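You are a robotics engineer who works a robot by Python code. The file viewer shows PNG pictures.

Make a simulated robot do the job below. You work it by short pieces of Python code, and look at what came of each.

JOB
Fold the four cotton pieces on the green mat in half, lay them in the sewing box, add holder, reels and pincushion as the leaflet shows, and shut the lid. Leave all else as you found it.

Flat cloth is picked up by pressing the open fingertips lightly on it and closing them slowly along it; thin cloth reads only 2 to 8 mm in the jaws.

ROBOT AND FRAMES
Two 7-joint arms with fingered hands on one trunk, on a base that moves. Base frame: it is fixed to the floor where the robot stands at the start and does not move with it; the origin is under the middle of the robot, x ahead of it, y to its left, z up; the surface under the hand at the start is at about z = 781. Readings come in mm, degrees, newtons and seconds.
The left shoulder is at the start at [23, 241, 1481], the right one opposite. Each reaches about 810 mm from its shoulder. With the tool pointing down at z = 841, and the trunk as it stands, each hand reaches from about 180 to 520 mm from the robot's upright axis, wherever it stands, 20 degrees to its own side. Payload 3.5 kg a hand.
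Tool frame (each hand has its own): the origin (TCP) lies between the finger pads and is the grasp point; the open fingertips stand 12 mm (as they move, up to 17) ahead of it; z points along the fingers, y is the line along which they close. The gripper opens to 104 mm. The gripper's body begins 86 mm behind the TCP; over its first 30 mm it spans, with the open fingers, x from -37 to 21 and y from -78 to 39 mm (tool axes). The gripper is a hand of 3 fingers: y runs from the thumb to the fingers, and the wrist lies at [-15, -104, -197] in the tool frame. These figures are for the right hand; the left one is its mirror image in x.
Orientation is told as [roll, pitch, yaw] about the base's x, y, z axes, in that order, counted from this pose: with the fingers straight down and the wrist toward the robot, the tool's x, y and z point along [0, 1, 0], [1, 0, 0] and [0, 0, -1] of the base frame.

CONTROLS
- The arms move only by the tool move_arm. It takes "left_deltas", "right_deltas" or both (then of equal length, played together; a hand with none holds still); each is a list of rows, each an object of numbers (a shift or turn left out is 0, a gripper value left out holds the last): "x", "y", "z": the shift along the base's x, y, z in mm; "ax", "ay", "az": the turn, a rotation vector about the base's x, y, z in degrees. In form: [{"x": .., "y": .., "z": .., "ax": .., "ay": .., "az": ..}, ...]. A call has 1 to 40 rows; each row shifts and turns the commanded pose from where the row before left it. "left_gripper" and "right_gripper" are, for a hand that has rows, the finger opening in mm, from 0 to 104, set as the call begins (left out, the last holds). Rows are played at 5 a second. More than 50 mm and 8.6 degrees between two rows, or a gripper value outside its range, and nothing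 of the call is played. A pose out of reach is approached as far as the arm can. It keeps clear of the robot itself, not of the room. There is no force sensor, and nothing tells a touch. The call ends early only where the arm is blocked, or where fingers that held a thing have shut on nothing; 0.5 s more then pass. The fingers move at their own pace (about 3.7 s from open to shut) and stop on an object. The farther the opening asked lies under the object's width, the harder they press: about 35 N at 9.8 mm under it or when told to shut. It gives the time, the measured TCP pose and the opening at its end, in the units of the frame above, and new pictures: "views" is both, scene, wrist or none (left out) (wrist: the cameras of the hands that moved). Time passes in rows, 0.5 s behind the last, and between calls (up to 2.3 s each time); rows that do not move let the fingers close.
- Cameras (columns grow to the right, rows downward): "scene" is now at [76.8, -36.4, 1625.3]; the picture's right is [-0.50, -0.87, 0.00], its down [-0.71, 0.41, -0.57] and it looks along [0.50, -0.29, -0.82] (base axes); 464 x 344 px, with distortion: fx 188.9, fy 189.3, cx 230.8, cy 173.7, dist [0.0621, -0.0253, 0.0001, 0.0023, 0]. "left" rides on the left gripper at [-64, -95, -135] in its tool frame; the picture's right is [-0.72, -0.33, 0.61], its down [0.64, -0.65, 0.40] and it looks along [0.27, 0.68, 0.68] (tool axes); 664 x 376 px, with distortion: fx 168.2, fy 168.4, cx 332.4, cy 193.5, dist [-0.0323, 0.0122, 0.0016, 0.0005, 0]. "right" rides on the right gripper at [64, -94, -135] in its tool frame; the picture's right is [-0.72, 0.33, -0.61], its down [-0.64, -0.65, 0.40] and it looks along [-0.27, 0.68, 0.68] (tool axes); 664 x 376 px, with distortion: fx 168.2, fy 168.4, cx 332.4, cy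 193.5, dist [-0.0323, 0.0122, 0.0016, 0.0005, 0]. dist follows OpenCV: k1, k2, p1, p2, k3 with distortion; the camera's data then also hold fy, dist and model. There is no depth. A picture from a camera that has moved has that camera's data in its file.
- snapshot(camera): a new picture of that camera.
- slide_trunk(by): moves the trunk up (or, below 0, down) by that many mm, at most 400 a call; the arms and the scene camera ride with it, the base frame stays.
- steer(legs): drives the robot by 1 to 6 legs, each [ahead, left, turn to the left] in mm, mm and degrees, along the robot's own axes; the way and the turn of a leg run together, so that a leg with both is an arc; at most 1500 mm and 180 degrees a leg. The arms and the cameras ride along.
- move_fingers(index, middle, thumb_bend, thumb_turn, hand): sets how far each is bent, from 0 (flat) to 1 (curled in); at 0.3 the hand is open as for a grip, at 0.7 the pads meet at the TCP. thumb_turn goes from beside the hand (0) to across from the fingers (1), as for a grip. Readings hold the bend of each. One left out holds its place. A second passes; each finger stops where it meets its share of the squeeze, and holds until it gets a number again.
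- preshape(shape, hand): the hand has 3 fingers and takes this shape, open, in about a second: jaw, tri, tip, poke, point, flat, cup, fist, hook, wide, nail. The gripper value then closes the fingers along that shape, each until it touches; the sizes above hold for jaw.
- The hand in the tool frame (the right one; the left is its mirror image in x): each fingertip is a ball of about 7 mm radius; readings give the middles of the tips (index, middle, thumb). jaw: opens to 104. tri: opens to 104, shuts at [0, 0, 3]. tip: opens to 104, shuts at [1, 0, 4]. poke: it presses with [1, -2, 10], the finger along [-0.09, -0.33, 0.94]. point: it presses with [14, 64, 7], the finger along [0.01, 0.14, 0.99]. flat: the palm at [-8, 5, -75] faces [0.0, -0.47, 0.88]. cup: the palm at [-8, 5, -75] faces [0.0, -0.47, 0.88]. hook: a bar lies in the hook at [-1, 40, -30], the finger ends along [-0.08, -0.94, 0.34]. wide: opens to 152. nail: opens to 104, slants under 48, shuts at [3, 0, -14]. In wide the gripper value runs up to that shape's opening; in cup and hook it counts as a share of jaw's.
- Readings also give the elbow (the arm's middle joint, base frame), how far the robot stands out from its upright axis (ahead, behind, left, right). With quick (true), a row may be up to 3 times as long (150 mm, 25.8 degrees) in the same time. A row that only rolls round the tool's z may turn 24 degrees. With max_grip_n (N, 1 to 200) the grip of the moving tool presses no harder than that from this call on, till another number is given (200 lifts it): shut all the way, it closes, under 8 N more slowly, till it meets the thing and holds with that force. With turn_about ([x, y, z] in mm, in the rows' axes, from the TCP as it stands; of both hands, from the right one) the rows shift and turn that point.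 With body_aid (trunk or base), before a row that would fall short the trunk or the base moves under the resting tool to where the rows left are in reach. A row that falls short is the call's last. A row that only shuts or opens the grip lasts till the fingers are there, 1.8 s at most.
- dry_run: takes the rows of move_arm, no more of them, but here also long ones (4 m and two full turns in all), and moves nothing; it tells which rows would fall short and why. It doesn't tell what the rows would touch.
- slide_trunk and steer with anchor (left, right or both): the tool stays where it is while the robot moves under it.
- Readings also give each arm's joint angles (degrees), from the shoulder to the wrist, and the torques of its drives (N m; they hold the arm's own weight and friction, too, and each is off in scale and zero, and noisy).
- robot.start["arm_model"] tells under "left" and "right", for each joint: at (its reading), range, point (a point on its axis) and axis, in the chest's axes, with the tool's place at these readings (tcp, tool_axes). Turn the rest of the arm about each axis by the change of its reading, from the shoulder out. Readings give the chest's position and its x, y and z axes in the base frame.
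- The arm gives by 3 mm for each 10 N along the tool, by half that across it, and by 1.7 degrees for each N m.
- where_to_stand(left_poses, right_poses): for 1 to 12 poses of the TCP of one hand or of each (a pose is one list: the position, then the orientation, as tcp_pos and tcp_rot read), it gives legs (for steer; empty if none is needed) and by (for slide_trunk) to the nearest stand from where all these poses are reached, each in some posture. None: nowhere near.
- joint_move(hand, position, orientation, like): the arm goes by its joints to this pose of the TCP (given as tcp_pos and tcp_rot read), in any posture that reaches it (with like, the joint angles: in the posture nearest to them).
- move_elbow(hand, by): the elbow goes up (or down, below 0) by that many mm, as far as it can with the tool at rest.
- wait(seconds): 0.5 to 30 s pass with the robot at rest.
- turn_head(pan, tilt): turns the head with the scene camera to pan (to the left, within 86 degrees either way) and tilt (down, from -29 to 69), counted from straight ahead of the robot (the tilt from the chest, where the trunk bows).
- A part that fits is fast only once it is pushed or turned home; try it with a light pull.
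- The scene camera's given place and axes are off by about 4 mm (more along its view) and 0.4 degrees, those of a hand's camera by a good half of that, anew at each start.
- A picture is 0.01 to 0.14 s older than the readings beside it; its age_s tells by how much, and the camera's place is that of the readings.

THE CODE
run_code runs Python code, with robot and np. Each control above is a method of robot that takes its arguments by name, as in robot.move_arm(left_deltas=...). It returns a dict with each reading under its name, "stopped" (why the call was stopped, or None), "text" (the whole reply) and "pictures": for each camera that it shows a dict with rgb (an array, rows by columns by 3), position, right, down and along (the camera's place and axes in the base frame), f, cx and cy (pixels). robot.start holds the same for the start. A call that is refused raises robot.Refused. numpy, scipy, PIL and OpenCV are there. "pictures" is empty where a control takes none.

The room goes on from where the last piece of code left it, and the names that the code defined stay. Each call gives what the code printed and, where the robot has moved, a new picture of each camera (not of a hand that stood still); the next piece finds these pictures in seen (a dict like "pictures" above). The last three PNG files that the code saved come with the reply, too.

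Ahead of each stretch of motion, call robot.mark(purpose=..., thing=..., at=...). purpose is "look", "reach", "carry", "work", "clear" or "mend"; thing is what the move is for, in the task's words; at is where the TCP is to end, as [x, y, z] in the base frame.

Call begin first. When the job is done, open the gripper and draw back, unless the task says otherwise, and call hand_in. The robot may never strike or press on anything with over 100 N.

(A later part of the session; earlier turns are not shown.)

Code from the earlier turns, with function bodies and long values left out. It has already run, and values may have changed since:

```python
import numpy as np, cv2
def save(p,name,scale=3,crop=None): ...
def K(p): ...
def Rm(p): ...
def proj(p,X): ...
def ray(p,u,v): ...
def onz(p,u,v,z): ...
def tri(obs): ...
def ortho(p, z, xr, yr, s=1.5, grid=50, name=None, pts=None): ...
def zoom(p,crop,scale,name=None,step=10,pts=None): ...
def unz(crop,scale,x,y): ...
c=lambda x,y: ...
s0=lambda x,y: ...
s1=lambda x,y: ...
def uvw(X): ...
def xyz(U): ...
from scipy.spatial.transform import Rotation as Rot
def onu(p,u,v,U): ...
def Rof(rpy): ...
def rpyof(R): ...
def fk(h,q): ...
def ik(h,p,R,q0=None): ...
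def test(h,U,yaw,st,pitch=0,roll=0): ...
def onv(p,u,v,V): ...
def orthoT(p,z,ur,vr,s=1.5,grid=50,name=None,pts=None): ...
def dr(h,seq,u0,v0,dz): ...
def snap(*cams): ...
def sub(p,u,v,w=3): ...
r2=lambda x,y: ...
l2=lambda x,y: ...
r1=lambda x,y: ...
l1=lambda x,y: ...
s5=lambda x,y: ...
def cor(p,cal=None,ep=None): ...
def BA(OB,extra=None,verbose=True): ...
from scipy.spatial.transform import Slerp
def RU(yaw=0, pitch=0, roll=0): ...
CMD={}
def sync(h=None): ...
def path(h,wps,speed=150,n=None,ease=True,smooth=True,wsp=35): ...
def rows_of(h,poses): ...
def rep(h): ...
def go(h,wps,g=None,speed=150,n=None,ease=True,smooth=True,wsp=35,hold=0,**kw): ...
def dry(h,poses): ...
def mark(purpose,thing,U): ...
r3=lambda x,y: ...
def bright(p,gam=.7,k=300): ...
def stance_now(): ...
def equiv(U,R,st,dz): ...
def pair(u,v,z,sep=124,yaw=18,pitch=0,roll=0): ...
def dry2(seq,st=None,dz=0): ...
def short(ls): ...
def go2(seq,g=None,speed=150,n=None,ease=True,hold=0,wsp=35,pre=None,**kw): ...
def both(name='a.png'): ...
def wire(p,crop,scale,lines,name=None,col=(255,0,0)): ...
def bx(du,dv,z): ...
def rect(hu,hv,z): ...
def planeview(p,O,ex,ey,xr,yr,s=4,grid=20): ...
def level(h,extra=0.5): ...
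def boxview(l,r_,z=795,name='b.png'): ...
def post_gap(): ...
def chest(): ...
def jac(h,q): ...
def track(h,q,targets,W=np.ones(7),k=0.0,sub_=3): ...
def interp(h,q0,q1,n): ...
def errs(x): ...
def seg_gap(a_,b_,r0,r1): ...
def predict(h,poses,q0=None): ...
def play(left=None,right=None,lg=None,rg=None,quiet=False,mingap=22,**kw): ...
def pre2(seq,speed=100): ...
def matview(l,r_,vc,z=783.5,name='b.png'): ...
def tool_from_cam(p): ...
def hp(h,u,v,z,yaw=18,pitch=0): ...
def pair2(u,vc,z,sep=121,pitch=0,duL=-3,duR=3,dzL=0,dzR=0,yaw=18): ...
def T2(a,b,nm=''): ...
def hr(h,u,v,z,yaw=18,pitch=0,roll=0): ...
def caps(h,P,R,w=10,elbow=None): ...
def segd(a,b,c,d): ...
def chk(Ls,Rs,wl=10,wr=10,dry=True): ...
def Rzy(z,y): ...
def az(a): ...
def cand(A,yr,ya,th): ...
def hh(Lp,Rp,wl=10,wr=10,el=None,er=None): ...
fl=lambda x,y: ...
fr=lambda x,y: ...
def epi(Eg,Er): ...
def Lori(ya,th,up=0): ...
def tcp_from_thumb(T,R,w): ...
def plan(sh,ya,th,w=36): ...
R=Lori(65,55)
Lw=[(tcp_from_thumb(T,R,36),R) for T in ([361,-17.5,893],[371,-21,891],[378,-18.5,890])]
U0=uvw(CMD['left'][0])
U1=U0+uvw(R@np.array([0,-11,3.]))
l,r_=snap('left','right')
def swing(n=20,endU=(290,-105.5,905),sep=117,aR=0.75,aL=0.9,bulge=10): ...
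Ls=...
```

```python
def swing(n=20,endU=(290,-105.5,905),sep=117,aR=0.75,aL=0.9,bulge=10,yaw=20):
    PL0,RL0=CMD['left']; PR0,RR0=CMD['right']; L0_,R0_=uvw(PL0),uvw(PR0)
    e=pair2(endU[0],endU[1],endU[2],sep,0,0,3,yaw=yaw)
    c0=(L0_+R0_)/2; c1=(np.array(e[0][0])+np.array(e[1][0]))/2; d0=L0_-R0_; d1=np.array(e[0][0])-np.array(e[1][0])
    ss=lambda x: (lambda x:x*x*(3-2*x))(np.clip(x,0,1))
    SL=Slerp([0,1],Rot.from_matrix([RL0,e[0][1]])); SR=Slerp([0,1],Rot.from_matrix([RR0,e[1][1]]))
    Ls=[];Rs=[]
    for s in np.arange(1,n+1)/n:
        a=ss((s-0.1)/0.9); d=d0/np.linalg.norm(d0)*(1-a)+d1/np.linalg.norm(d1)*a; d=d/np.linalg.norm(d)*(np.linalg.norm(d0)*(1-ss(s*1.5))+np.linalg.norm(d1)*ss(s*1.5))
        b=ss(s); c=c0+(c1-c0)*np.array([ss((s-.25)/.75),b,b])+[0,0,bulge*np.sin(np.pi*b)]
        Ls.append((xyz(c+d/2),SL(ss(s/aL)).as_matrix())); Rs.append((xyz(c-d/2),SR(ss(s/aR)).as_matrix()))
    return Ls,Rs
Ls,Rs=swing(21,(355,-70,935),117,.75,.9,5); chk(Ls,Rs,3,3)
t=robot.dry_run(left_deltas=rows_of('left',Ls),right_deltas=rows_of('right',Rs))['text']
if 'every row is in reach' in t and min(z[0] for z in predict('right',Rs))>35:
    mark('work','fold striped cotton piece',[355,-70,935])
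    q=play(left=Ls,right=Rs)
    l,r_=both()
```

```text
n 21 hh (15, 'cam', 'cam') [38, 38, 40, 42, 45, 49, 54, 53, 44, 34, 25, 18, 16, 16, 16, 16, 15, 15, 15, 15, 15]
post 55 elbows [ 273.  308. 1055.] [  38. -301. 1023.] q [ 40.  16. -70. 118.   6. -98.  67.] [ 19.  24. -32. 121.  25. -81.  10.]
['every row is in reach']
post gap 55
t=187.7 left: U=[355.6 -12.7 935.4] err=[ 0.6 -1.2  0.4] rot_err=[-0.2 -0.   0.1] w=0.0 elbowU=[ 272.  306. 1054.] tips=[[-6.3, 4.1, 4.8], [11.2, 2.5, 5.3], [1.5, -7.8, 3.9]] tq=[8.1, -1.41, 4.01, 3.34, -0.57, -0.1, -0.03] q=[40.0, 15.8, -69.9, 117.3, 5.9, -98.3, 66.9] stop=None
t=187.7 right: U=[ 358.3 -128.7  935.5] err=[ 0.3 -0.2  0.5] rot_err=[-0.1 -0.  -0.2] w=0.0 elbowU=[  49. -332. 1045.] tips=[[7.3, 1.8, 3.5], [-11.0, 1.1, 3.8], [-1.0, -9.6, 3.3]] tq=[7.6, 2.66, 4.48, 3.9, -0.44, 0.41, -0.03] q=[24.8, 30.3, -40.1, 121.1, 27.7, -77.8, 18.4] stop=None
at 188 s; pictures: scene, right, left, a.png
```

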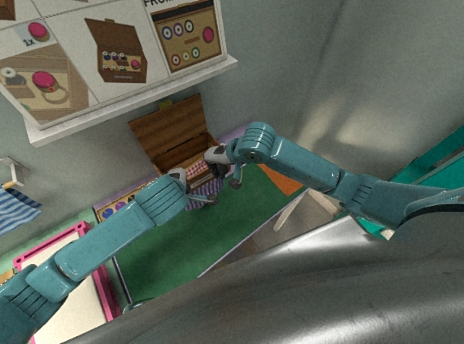

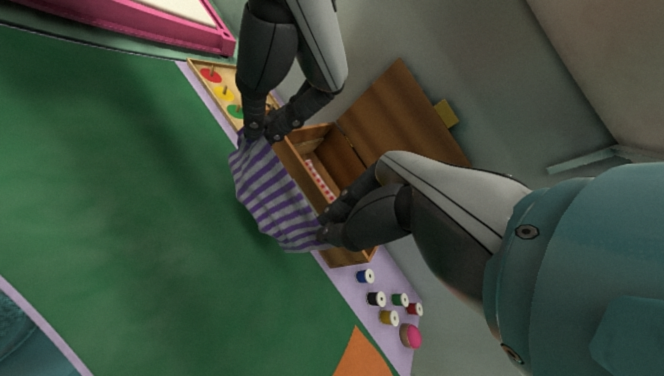

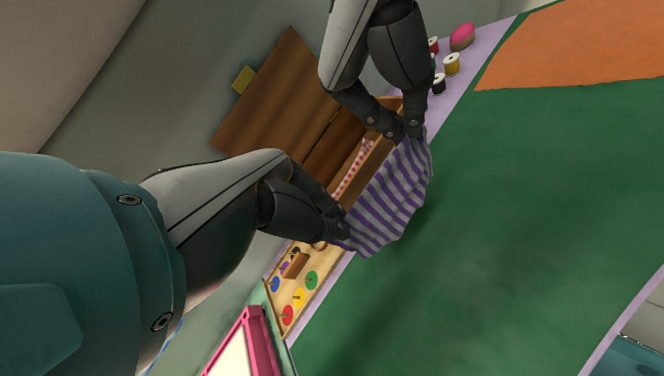

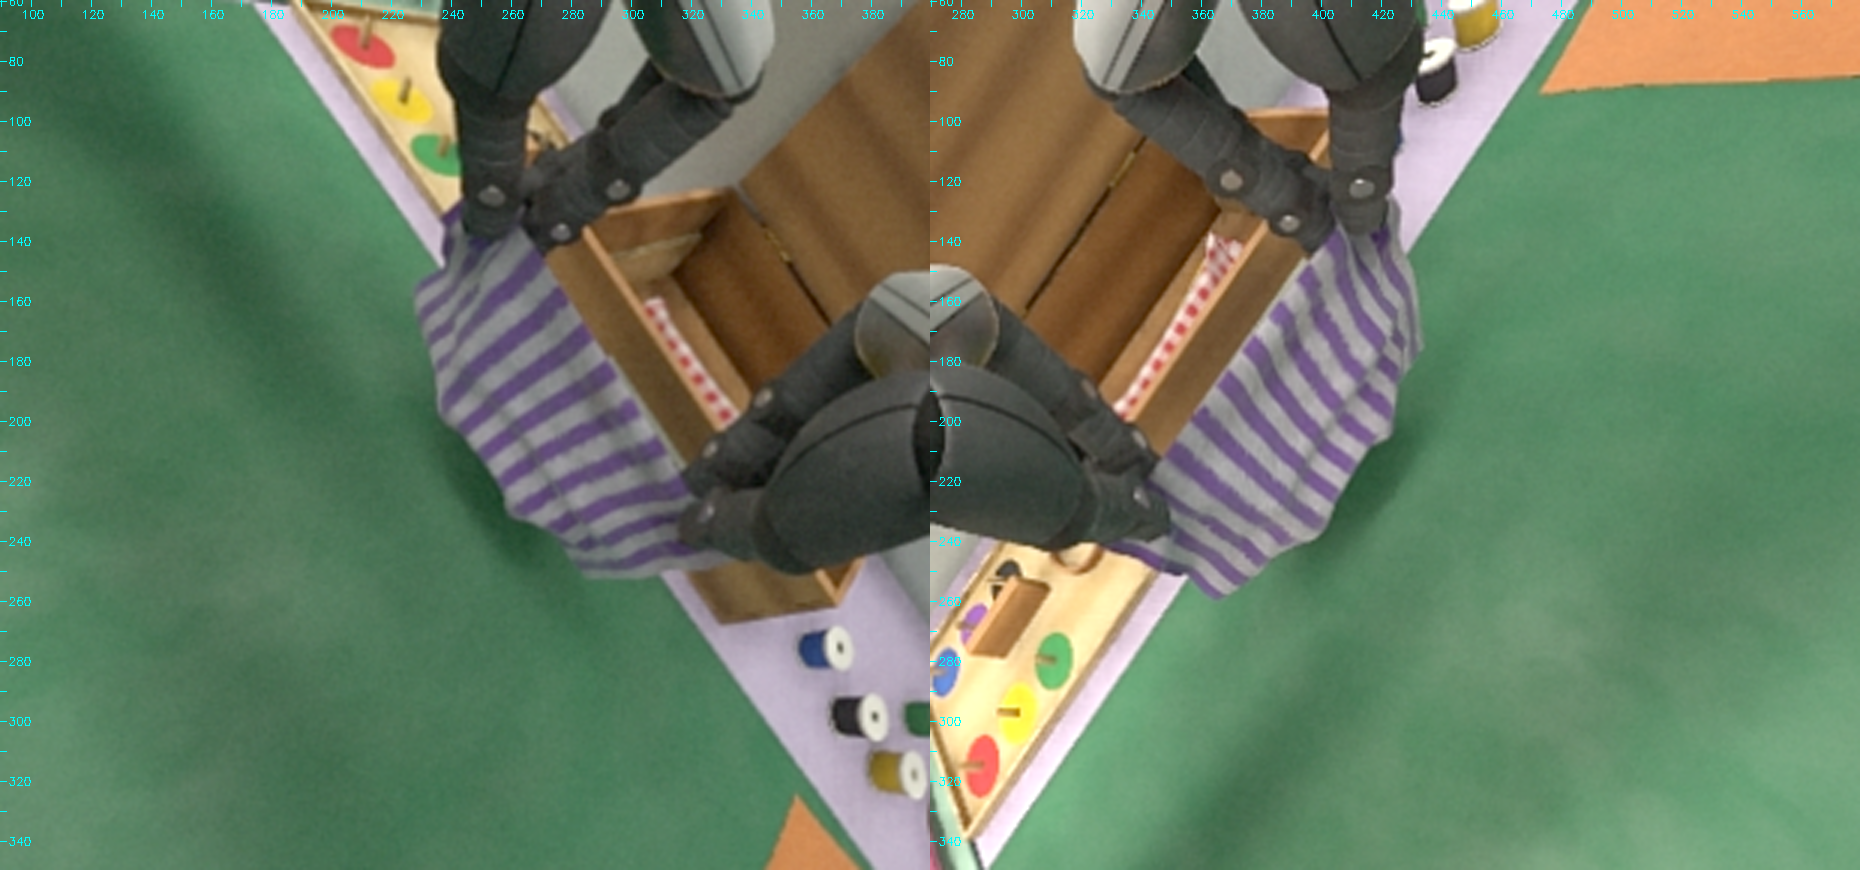

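```python
print(post_gap())
s=snap('scene'); zoom(bright(s),(160,140,260,225),10,'c.png')
zoom(bright(r_),(218,115,340,265),8,'a.png'); zoom(bright(l),(320,115,445,270),8,'b.png');
```

```text
21
at 188 s; pictures: c.png, a.png, b.png
```

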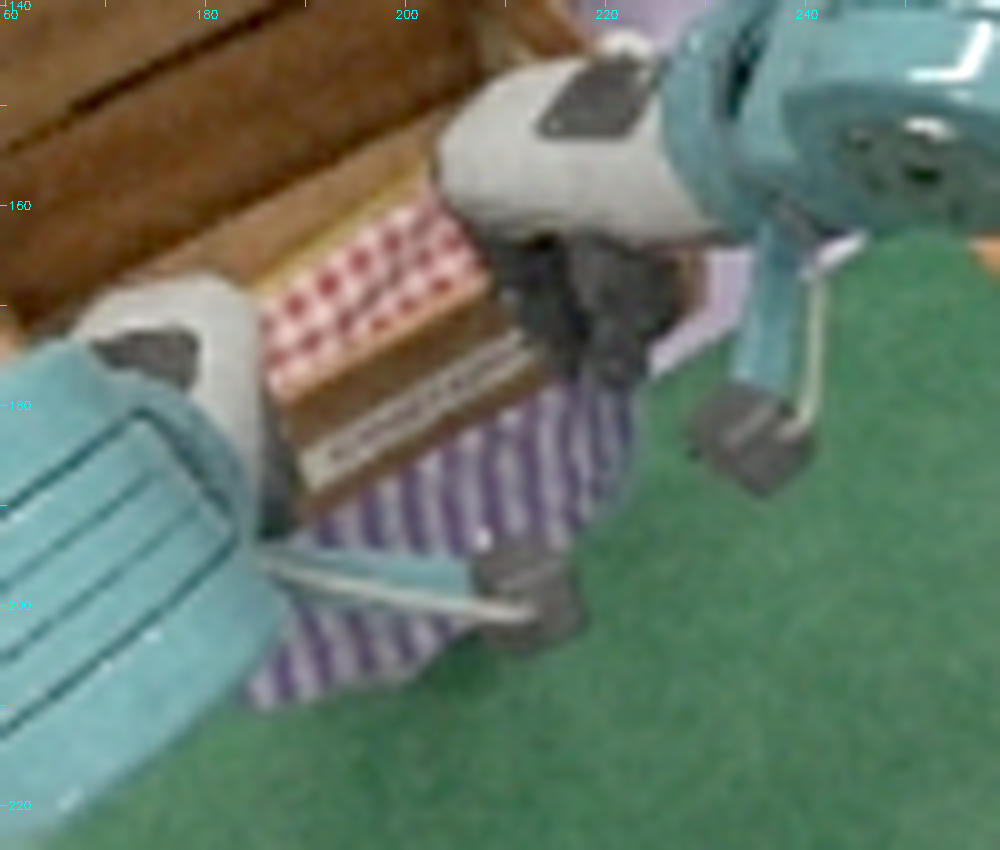

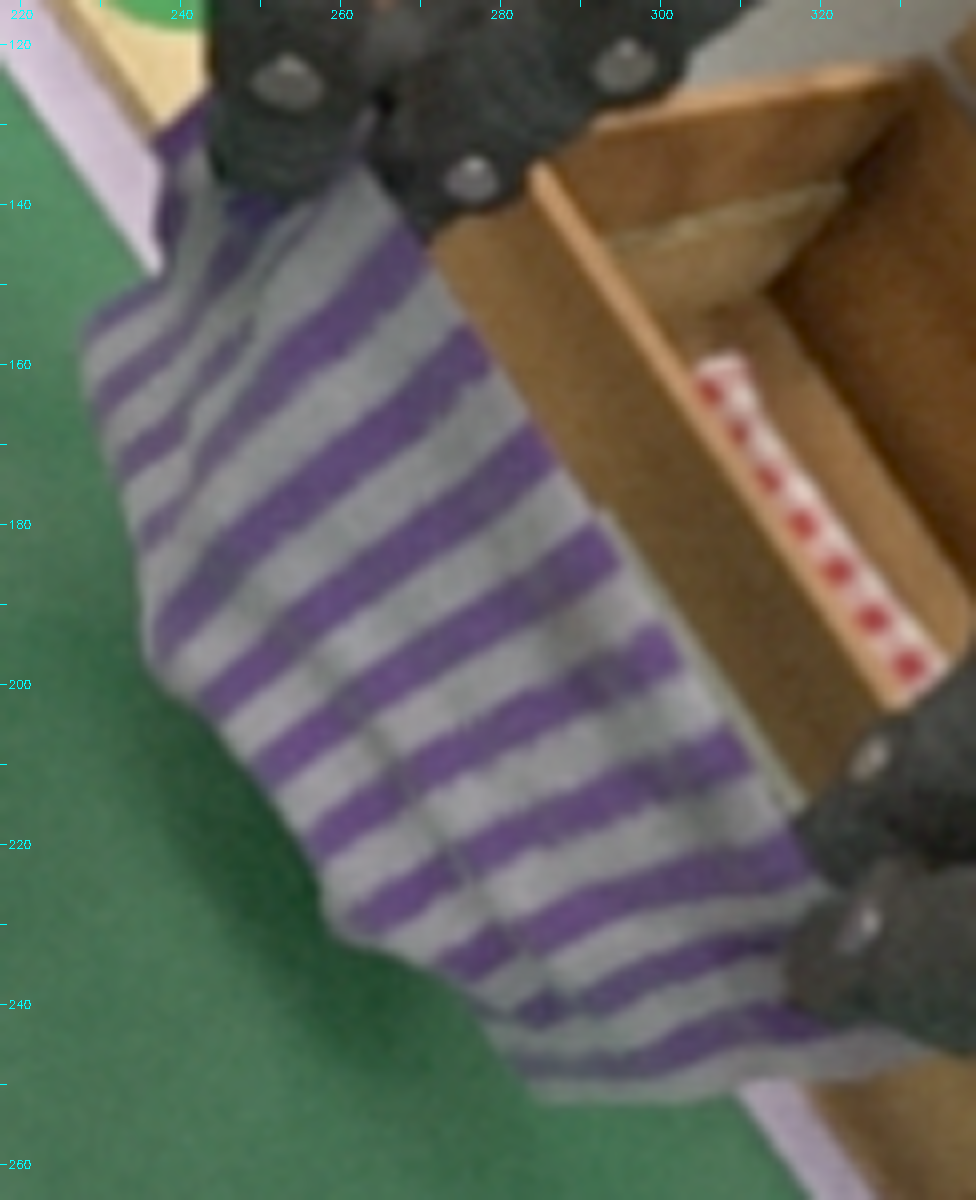

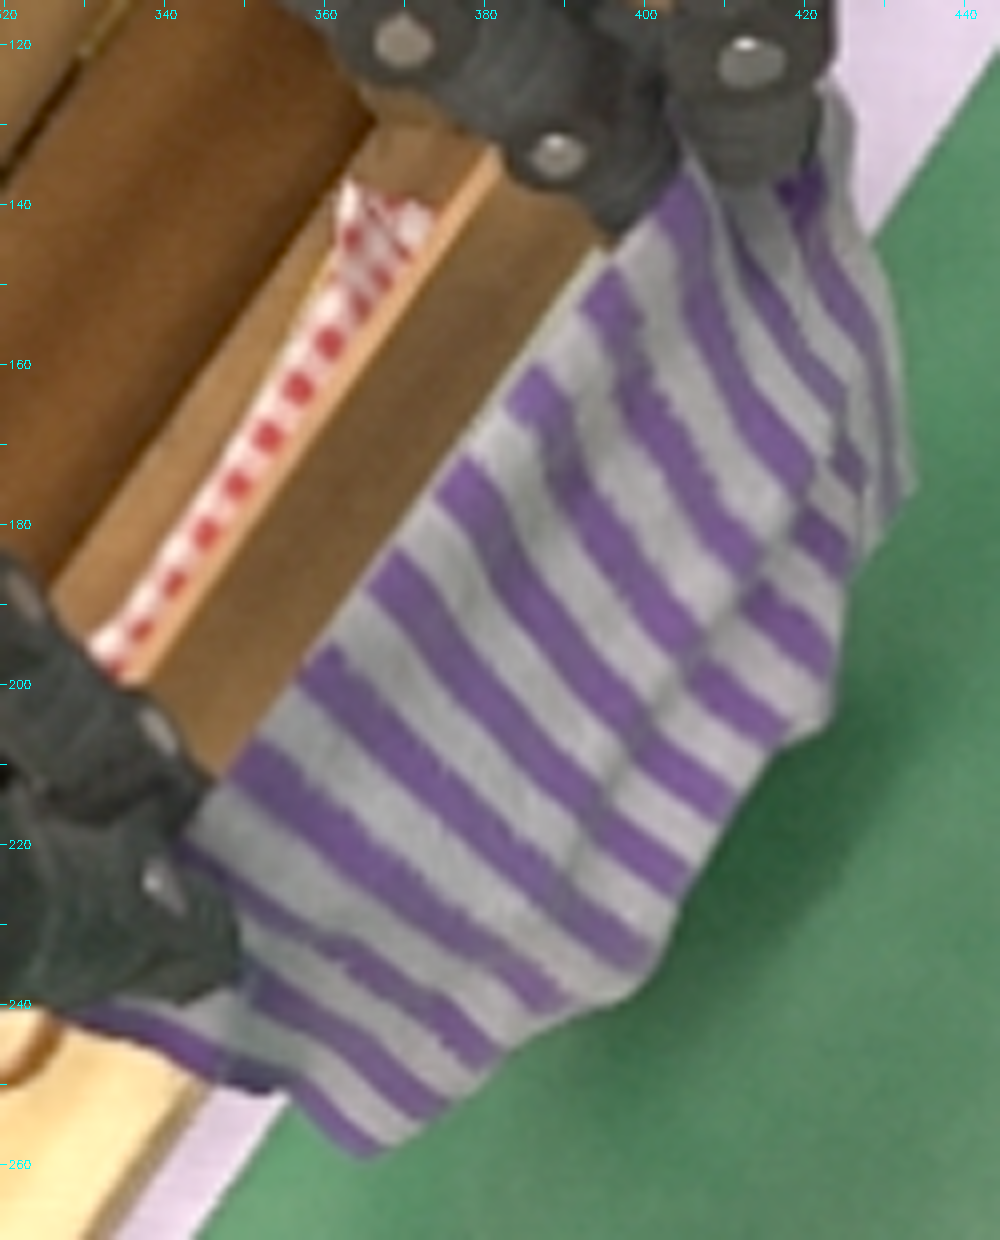

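```python
cl,cr=cor(l),cor(r_)
fl=lambda x,y: (320+x/8-.5,115+y/8-.5); fr=lambda x,y:(218+x/8-.5,115+y/8-.5)
for nm,a,b in (('NL',(365,1162),(80,335)),('b2',(435,1110),(98,410)),('b5',(645,970),(160,655)),('b7',(725,808),(265,780)),('b9',(828,668),(355,922)),('NR',(918,485),(540,1102)),('c5',(315,665),(478,345)),('c7',(452,478),(605,545)),('c9',(598,290),(740,748))):
    T2(fl(*a),fr(*b),nm)
```

```text
NL [354.7  14.2 850.3] [array([-0.3, -0.3]), array([-0.3,  0.2])]
b2 [348.4  -1.2 853.8] [array([-0.3, -0.3]), array([-0.3,  0.2])]
b5 [338.  -40.  844.1] [array([-0.6, -0.4]), array([-0.6,  0.3])]
b7 [336.5 -68.  856.2] [array([0.1, 0. ]), array([ 0.1, -0.1])]
b9 [334.3 -94.2 859.5] [array([0.2, 0.1]), array([ 0.2, -0.2])]
NR [ 351.8 -137.7  834. ] [array([-0.7, -0.3]), array([-0.6,  0.4])]
c5 [351.7 -47.1 940.9] [array([-0., -0.]), array([0., 0.])]
c7 [351.5 -75.4 939.9] [array([0.1, 0.1]), array([ 0.2, -0.1])]
c9 [ 351.4 -104.9  938.4] [array([-0.3, -0.2]), array([-0.3,  0.2])]
at 188 s; pictures: none, as the robot has not moved
```

```python
LAST=robot.move_elbow(hand='right',by=-45); print(LAST['stopped'],uvw(LAST['right_elbow']).round(),LAST['right_joint angles'],post_gap(),uvw(LAST['right_tcp_pos']).round(1))
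P2=lambda u,v,z,pitch=0,sep=117,yaw=20: pair2(u,v,z,sep,pitch,0,3,yaw=yaw)
seq=[P2(315,-80,915),P2(288,-85,896),P2(308,-88,876),P2(340,-90,842),P2(366,-92,806)]
Rs=path('right',[a[1] for a in seq],80); Ls=path('left',[a[0] for a in seq],80,len(Rs)); chk(Ls,Rs,3,3)
```

```text
None [  27. -245. 1002.] [13.4, 13.0, -22.7, 120.9, 19.9, -86.4, -1.5] 100 [ 358.3 -127.8  935. ]
n 16 hh (15, 'cam', 'cam') [15, 15, 15, 15, 15, 15, 15, 15, 15, 15, 15, 15, 15, 15, 15, 15]
post 93 elbows [ 246.  294. 1036.] [  -1. -245.  997.] q [ 35.  12. -77.  92.  -2. -75.  73.] [  8.  14. -23.  99.  21. -60. -11.]
['every row is in reach']
at 189 s; pictures: scene
```

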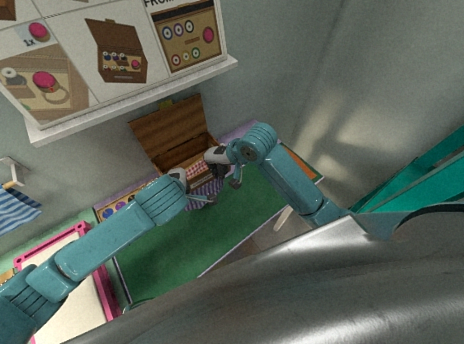

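```python
mark('work','fold striped cotton piece',[366,-100,806])
q=go2([P2(315,-90,915),P2(286,-100,895),P2(306,-100,876),P2(338,-100,842),P2(366,-100,806)],speed=75)
l,r_=both(); matview(l,r_,-100); print(post_gap())
```

```text
t=192.7 left: U=[366.8 -42.3 805.7] err=[ 0.8 -0.8 -0.3] rot_err=[-0.2 -0.   0.1] w=0.0 elbowU=[ 246.  285. 1035.] tips=[[-6.3, 4.1, 4.8], [11.2, 2.5, 5.3], [1.5, -7.8, 3.9]] tq=[7.27, -1.48, 3.6, 3.71, -0.58, -0.06, -0.04] q=[35.5, 10.8, -77.3, 90.7, -2.2, -75.2, 73.0] stop=None
t=192.7 right: U=[ 369.8 -158.4  806.2] err=[0.8 0.1 0.2] rot_err=[-0.1 -0.1 -0.2] w=0.0 elbowU=[  -1. -247.  997.] tips=[[7.3, 1.8, 3.5], [-11.0, 1.1, 3.8], [-1.0, -9.6, 3.3]] tq=[6.87, 0.79, 2.66, 4.77, -0.2, 0.47, -0.03] q=[8.2, 14.5, -21.7, 98.5, 22.1, -60.5, -11.7] stop=None
98
at 193 s; pictures: scene, right, left, a.png, b.png
```

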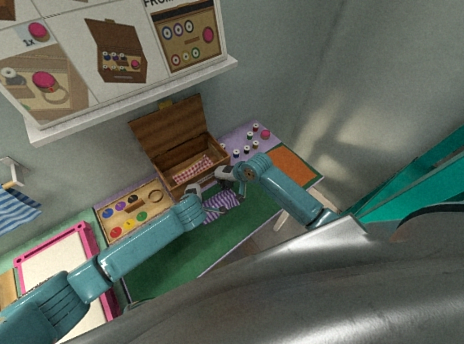

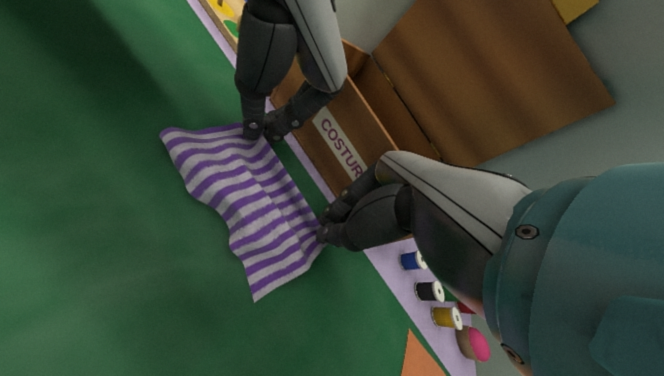

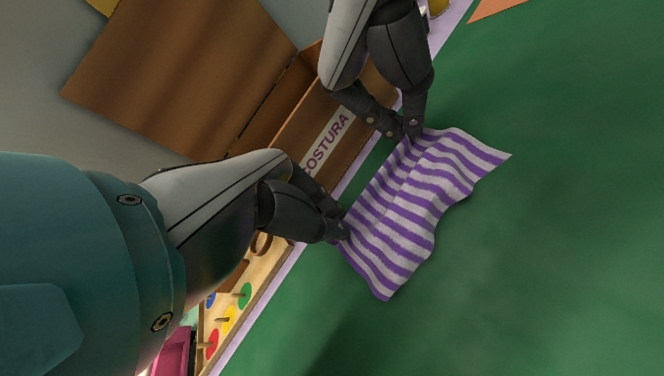

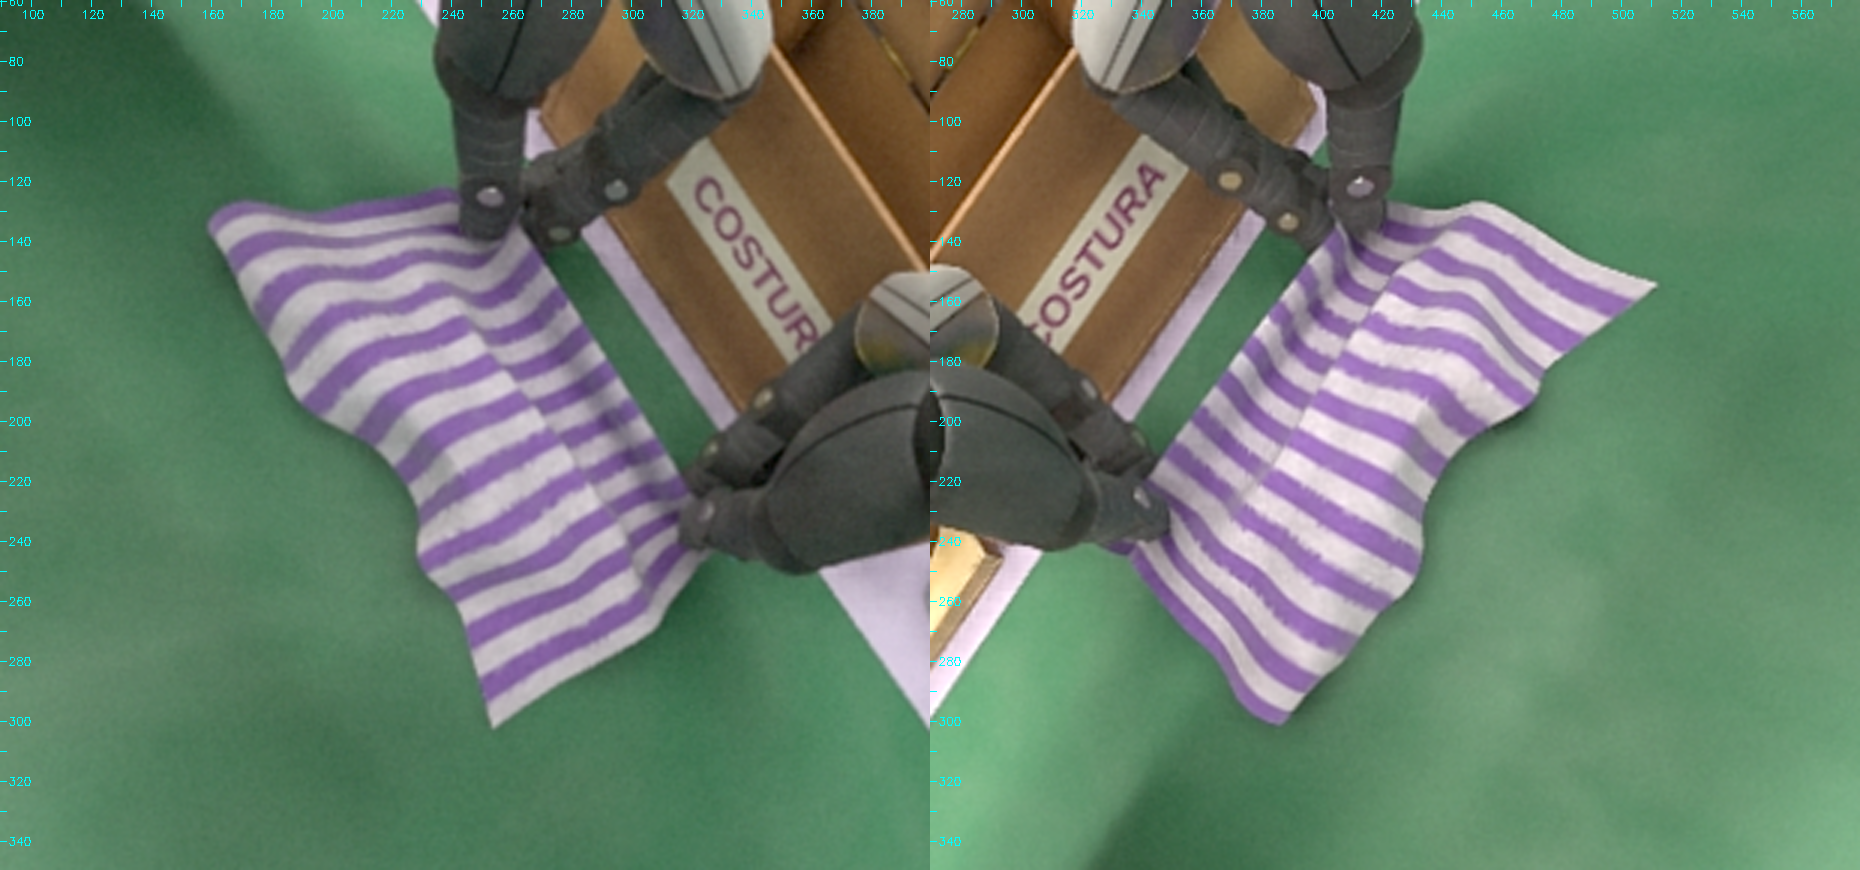

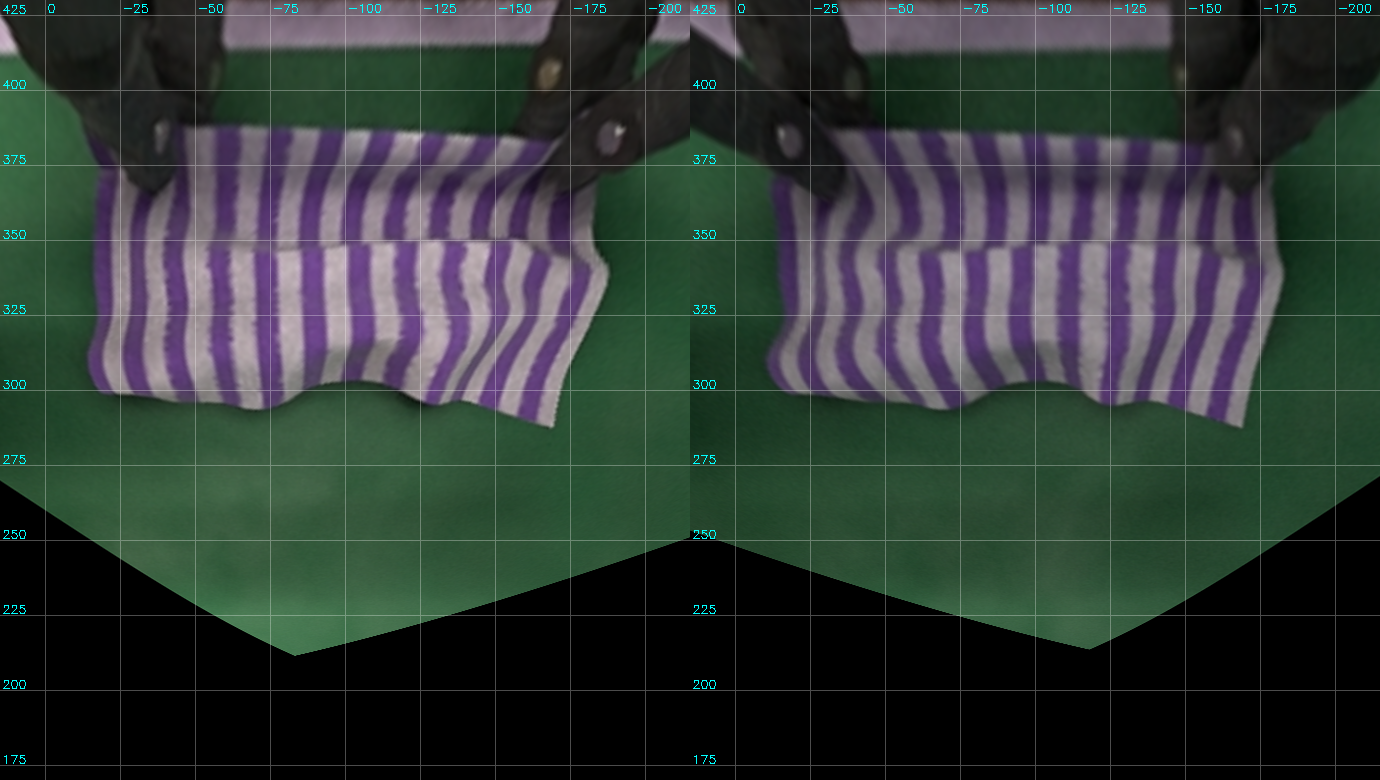

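```python
VB=-105.5
seq=[P2(364,-101,850),P2(385,-104,905),P2(422,VB,926),P2(466,VB,913,3),P2(494,VB,866,7),P2(514,VB,836,10),P2(537,VB,822,12)]
Rs=path('right',[a[1] for a in seq],85); Ls=path('left',[a[0] for a in seq],85,len(Rs)); chk(Ls,Rs,3,3)
def boxgap(h,P,R,w=3):
    # least distance of the hand model to the box walls and the open lid
    best=(1e9,'')
    for a,b,r,n in caps(h,P,R,w):
        for t in np.linspace(0,1,9):
            U=uvw(a+(b-a)*t); d=Rot.from_euler('z',-1,degrees=True).apply(U-[501.5,-105,0])
            for nm,lo,hi in (('front',(-76.5,-122.5,781),(-70,122.5,885)),('back',(74.5,-122.5,781),(80,122.5,885)),('left',(-76.5,116,781),(76.5,122.5,885)),('right',(-76.5,-122.5,781),(76.5,-116,885))):
                g=np.linalg.norm(np.maximum(0,np.maximum(np.array(lo)-d,d-np.array(hi))))-r
                if g<best[0]: best=(round(g,1),n,nm)
    return best
print([boxgap('left',*p) for p in Ls][::2]); print([boxgap('right',*p) for p in Rs][::2], boxgap('right',*Rs[-1]))
e=pair(532,VB,816,124,18,5); print('old',boxgap('right',xyz(e[1][0]),e[1][1]))
```

```text
n 23 hh (15, 'cam', 'cam') [15, 15, 15, 15, 15, 15, 15, 15, 15, 15, 15, 15, 15, 15, 15, 15, 15, 15, 15, 15, 15, 15, 15]
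post 94 elbows [ 288.  245. 1074.] [ 131. -225. 1040.] q [ 47.   5. -72.  62.  -4. -54.  67.] [ 34.   5. -23.  60.  29. -40. -25.]
['every row is in reach']
[(np.float64(1.5), 'fing2', 'front'), (np.float64(2.8), 'fing2', 'front'), (np.float64(11.6), 'fing2', 'front'), (np.float64(22.2), 'fing', 'front'), (np.float64(19.0), 'fing', 'front'), (np.float64(24.0), 'fing', 'front'), (np.float64(24.5), 'thumb', 'front'), (np.float64(30.0), 'thumb', 'front'), (np.float64(22.8), 'thumb2', 'front'), (np.float64(18.1), 'fing2', 'back'), (np.float64(0.1), 'fing2', 'back'), (np.float64(-6.3), 'fing2', 'back')]
[(np.float64(0.2), 'fing2', 'front'), (np.float64(1.5), 'fing2', 'front'), (np.float64(10.6), 'fing2', 'front'), (np.float64(21.2), 'fing', 'front'), (np.float64(18.3), 'fing', 'front'), (np.float64(24.1), 'fing', 'front'), (np.float64(25.0), 'thumb', 'front'), (np.float64(30.8), 'thumb', 'front'), (np.float64(23.5), 'thumb2', 'front'), (np.float64(16.9), 'fing2', 'back'), (np.float64(-1.2), 'fing2', 'back'), (np.float64(-7.6), 'fing2', 'back')] (np.float64(-7.6), 'fing2', 'back')
old (np.float64(-7.2), 'fing2', 'back')
at 193 s; pictures: scene
```

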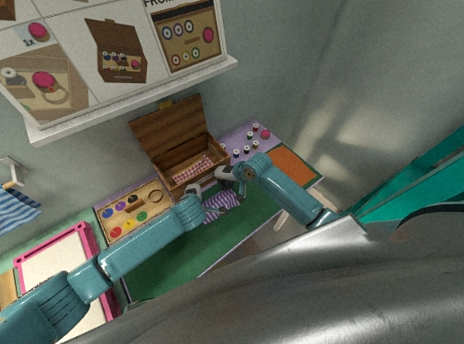

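```python
seq[-1]=P2(536,VB,822,12)
mark('carry','striped cotton piece',[536,VB,822])
q=go2(seq,speed=85)
l,r_=both(); boxview(l,r_,800)
```

```text
t=197.7 left: U=[536.6 -47.8 821.4] err=[ 0.6 -0.8 -0.6] rot_err=[-0.2  0.1 -0. ] w=0.0 elbowU=[ 287.  245. 1072.] tips=[[-6.3, 4.1, 4.8], [11.2, 2.5, 5.3], [1.5, -7.8, 3.9]] tq=[10.65, -1.56, 3.67, 3.12, -0.64, -0.1, -0.01] q=[46.5, 5.1, -71.3, 62.6, -4.1, -54.1, 66.8] stop=None
t=197.7 right: U=[ 539.7 -163.8  822.3] err=[0.7 0.2 0.3] rot_err=[-0.2  0.2 -0.2] w=0.0 elbowU=[ 135. -248. 1048.] tips=[[7.3, 0.0, 2.6], [-11.0, 1.1, 3.8], [-1.0, -9.6, 3.3]] tq=[12.25, 0.13, 3.23, 4.2, -0.14, 0.64, -0.01] q=[36.3, 9.4, -33.7, 60.6, 31.6, -37.0, -15.3] stop=None
at 198 s; pictures: scene, right, left, a.png, b.png
```

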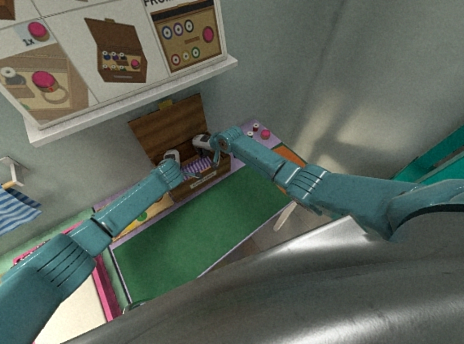

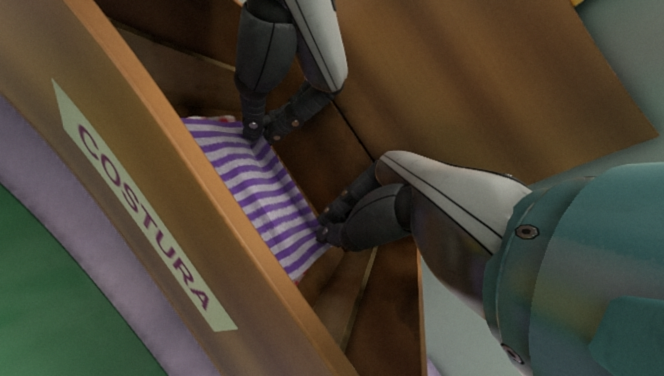

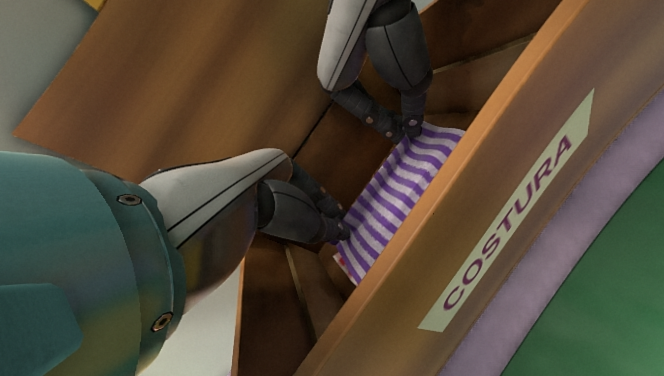

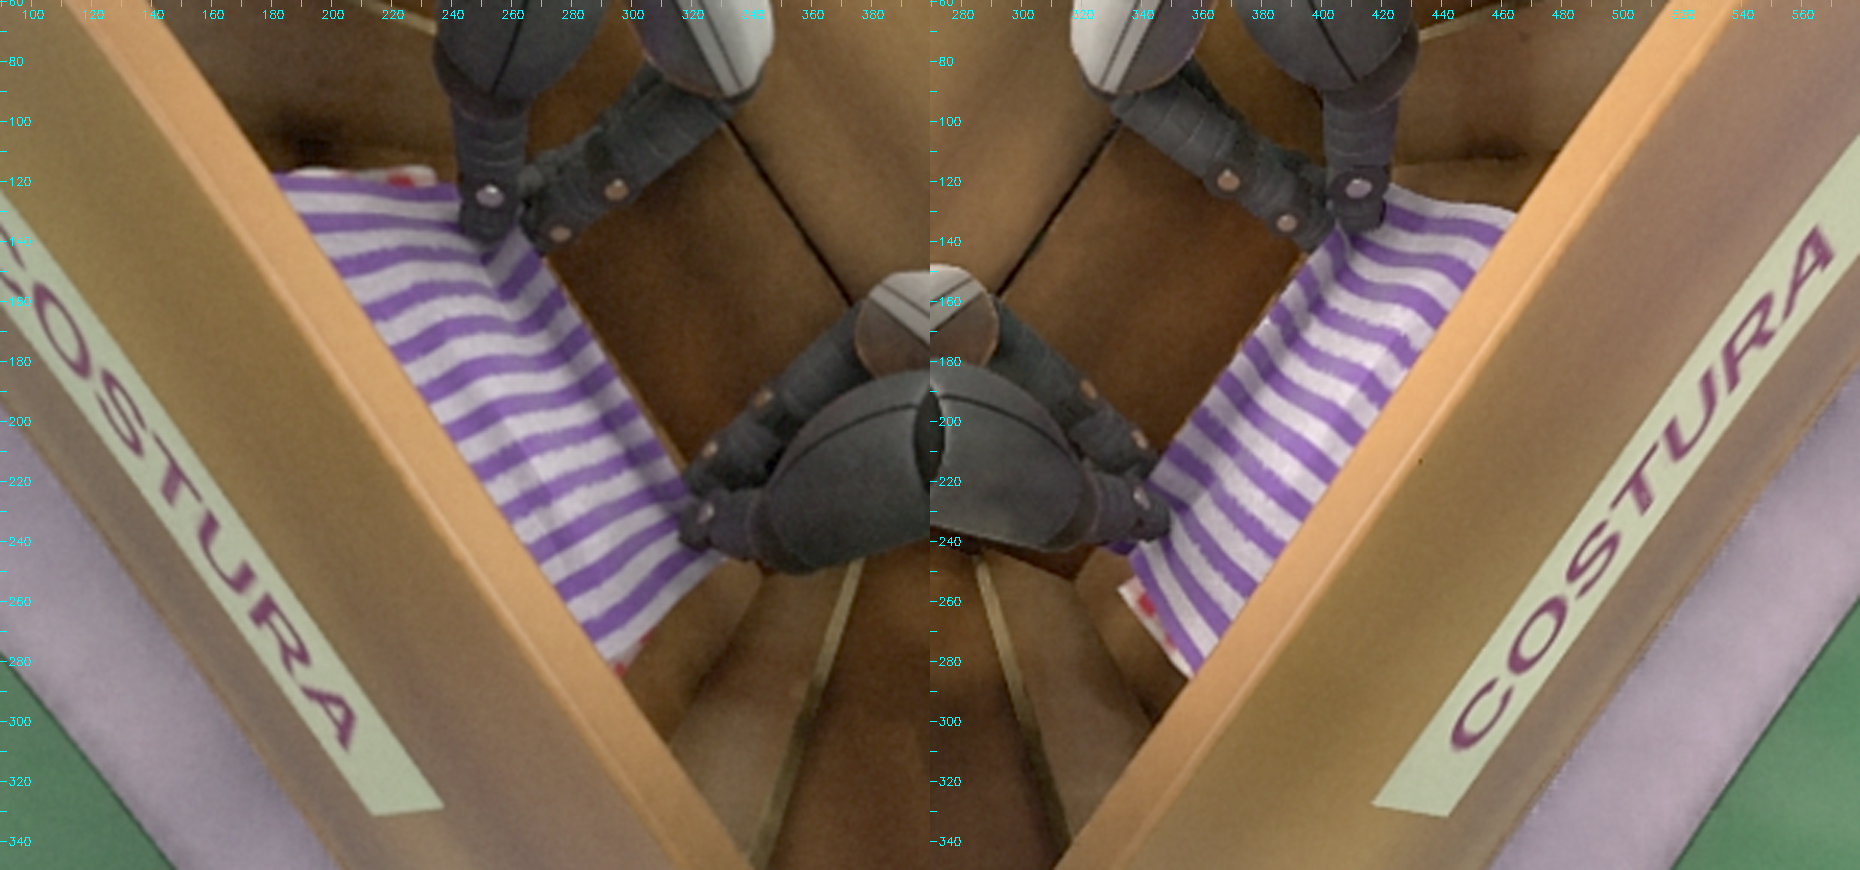

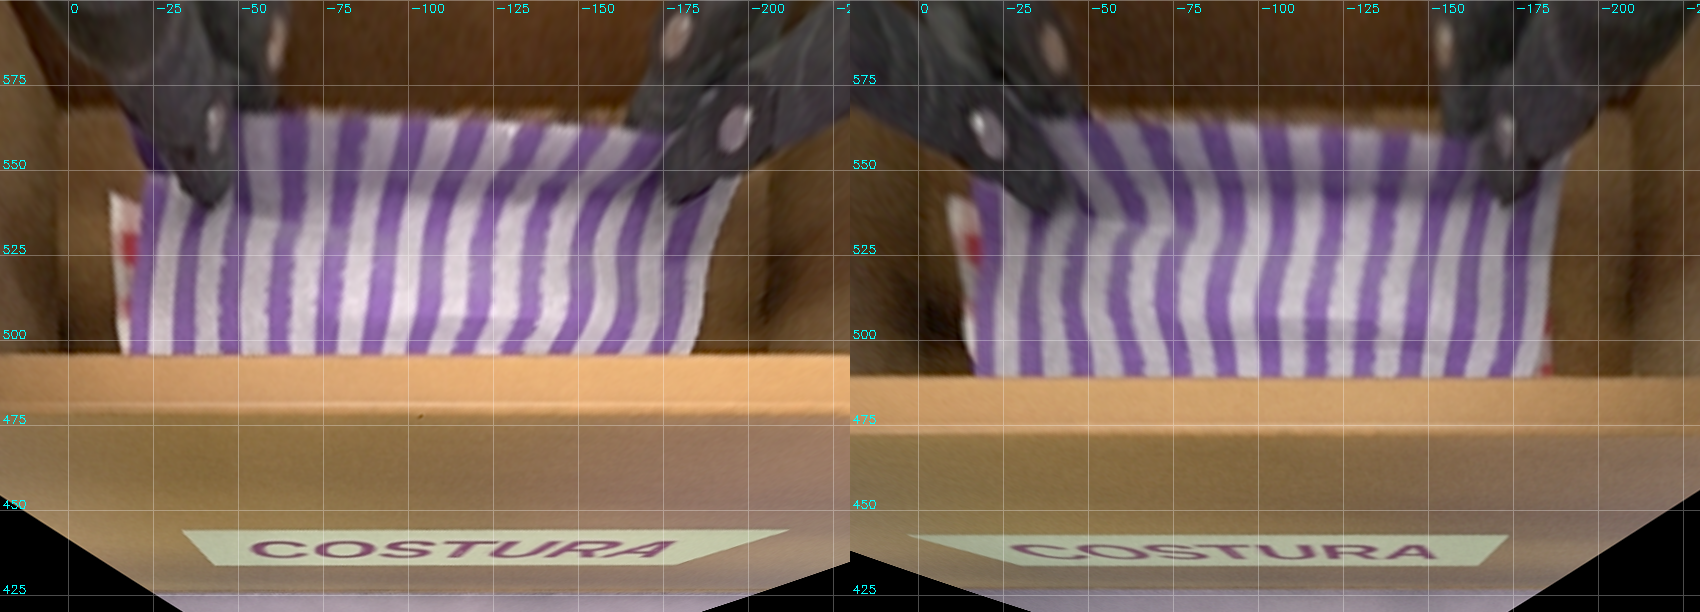

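```python
mark('clear','striped cotton piece',[522,VB,925])
q=go2([P2(531,VB,826,12)],g=22,n=3,hold=1)
sync()
q=go2([P2(528,VB,860,8),P2(522,VB,925,0)],speed=110)
l,r_=both(); boxview(l,r_,800)
```

```text
t=198.8 left: U=[531.9 -47.3 825.5] err=[ 0.9 -0.3 -0.5] rot_err=[-0.2  0.  -0. ] w=20.9 elbowU=[ 289.  249. 1073.] tips=[[-6.6, 18.3, 3.7], [10.9, 18.5, 4.4], [-0.5, -19.2, 2.3]] tq=[11.0, -2.66, 3.93, 3.46, -0.49, 0.28, 0.05] q=[47.0, 6.1, -72.8, 65.0, -3.4, -55.8, 67.8] stop=None
t=198.8 right: U=[ 533.8 -164.9  825.9] err=[-0.2 -0.9 -0.1] rot_err=[-0.2  0.2 -0.2] w=23.5 elbowU=[ 129. -252. 1044.] tips=[[6.8, 18.3, 4.2], [-11.3, 20.2, 3.9], [0.3, -19.2, 2.4]] tq=[12.91, -1.46, 2.94, 4.97, 0.21, 0.97, 0.01] q=[35.0, 10.3, -33.4, 63.7, 30.7, -38.4, -14.1] stop=None
t=200.5 left: U=[521.5 -47.2 924.8] err=[-0.5 -0.2 -0.2] rot_err=[ 0.1 -0.1 -0.1] w=20.9 elbowU=[ 322.  262. 1110.] tips=[[-6.6, 18.3, 3.7], [10.9, 18.5, 4.4], [-0.5, -19.2, 2.3]] tq=[12.52, -1.55, 4.81, 3.88, -0.46, 0.28, 0.03] q=[55.2, 9.6, -65.3, 79.3, 19.3, -73.8, 54.8] stop=None
t=200.5 right: U=[ 525.3 -163.5  924.9] err=[ 0.3  0.5 -0.1] rot_err=[ 0.1 -0.3  0.1] w=23.0 elbowU=[ 161. -268. 1076.] tips=[[6.8, 18.3, 4.2], [-11.4, 17.8, 4.1], [0.3, -19.2, 2.4]] tq=[13.37, -1.05, 3.32, 4.31, 0.09, 0.61, 0.03] q=[43.9, 12.0, -32.4, 75.2, 33.4, -67.3, -6.1] stop=None
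at 200 s; pictures: scene, right, left, a.png, b.png
```

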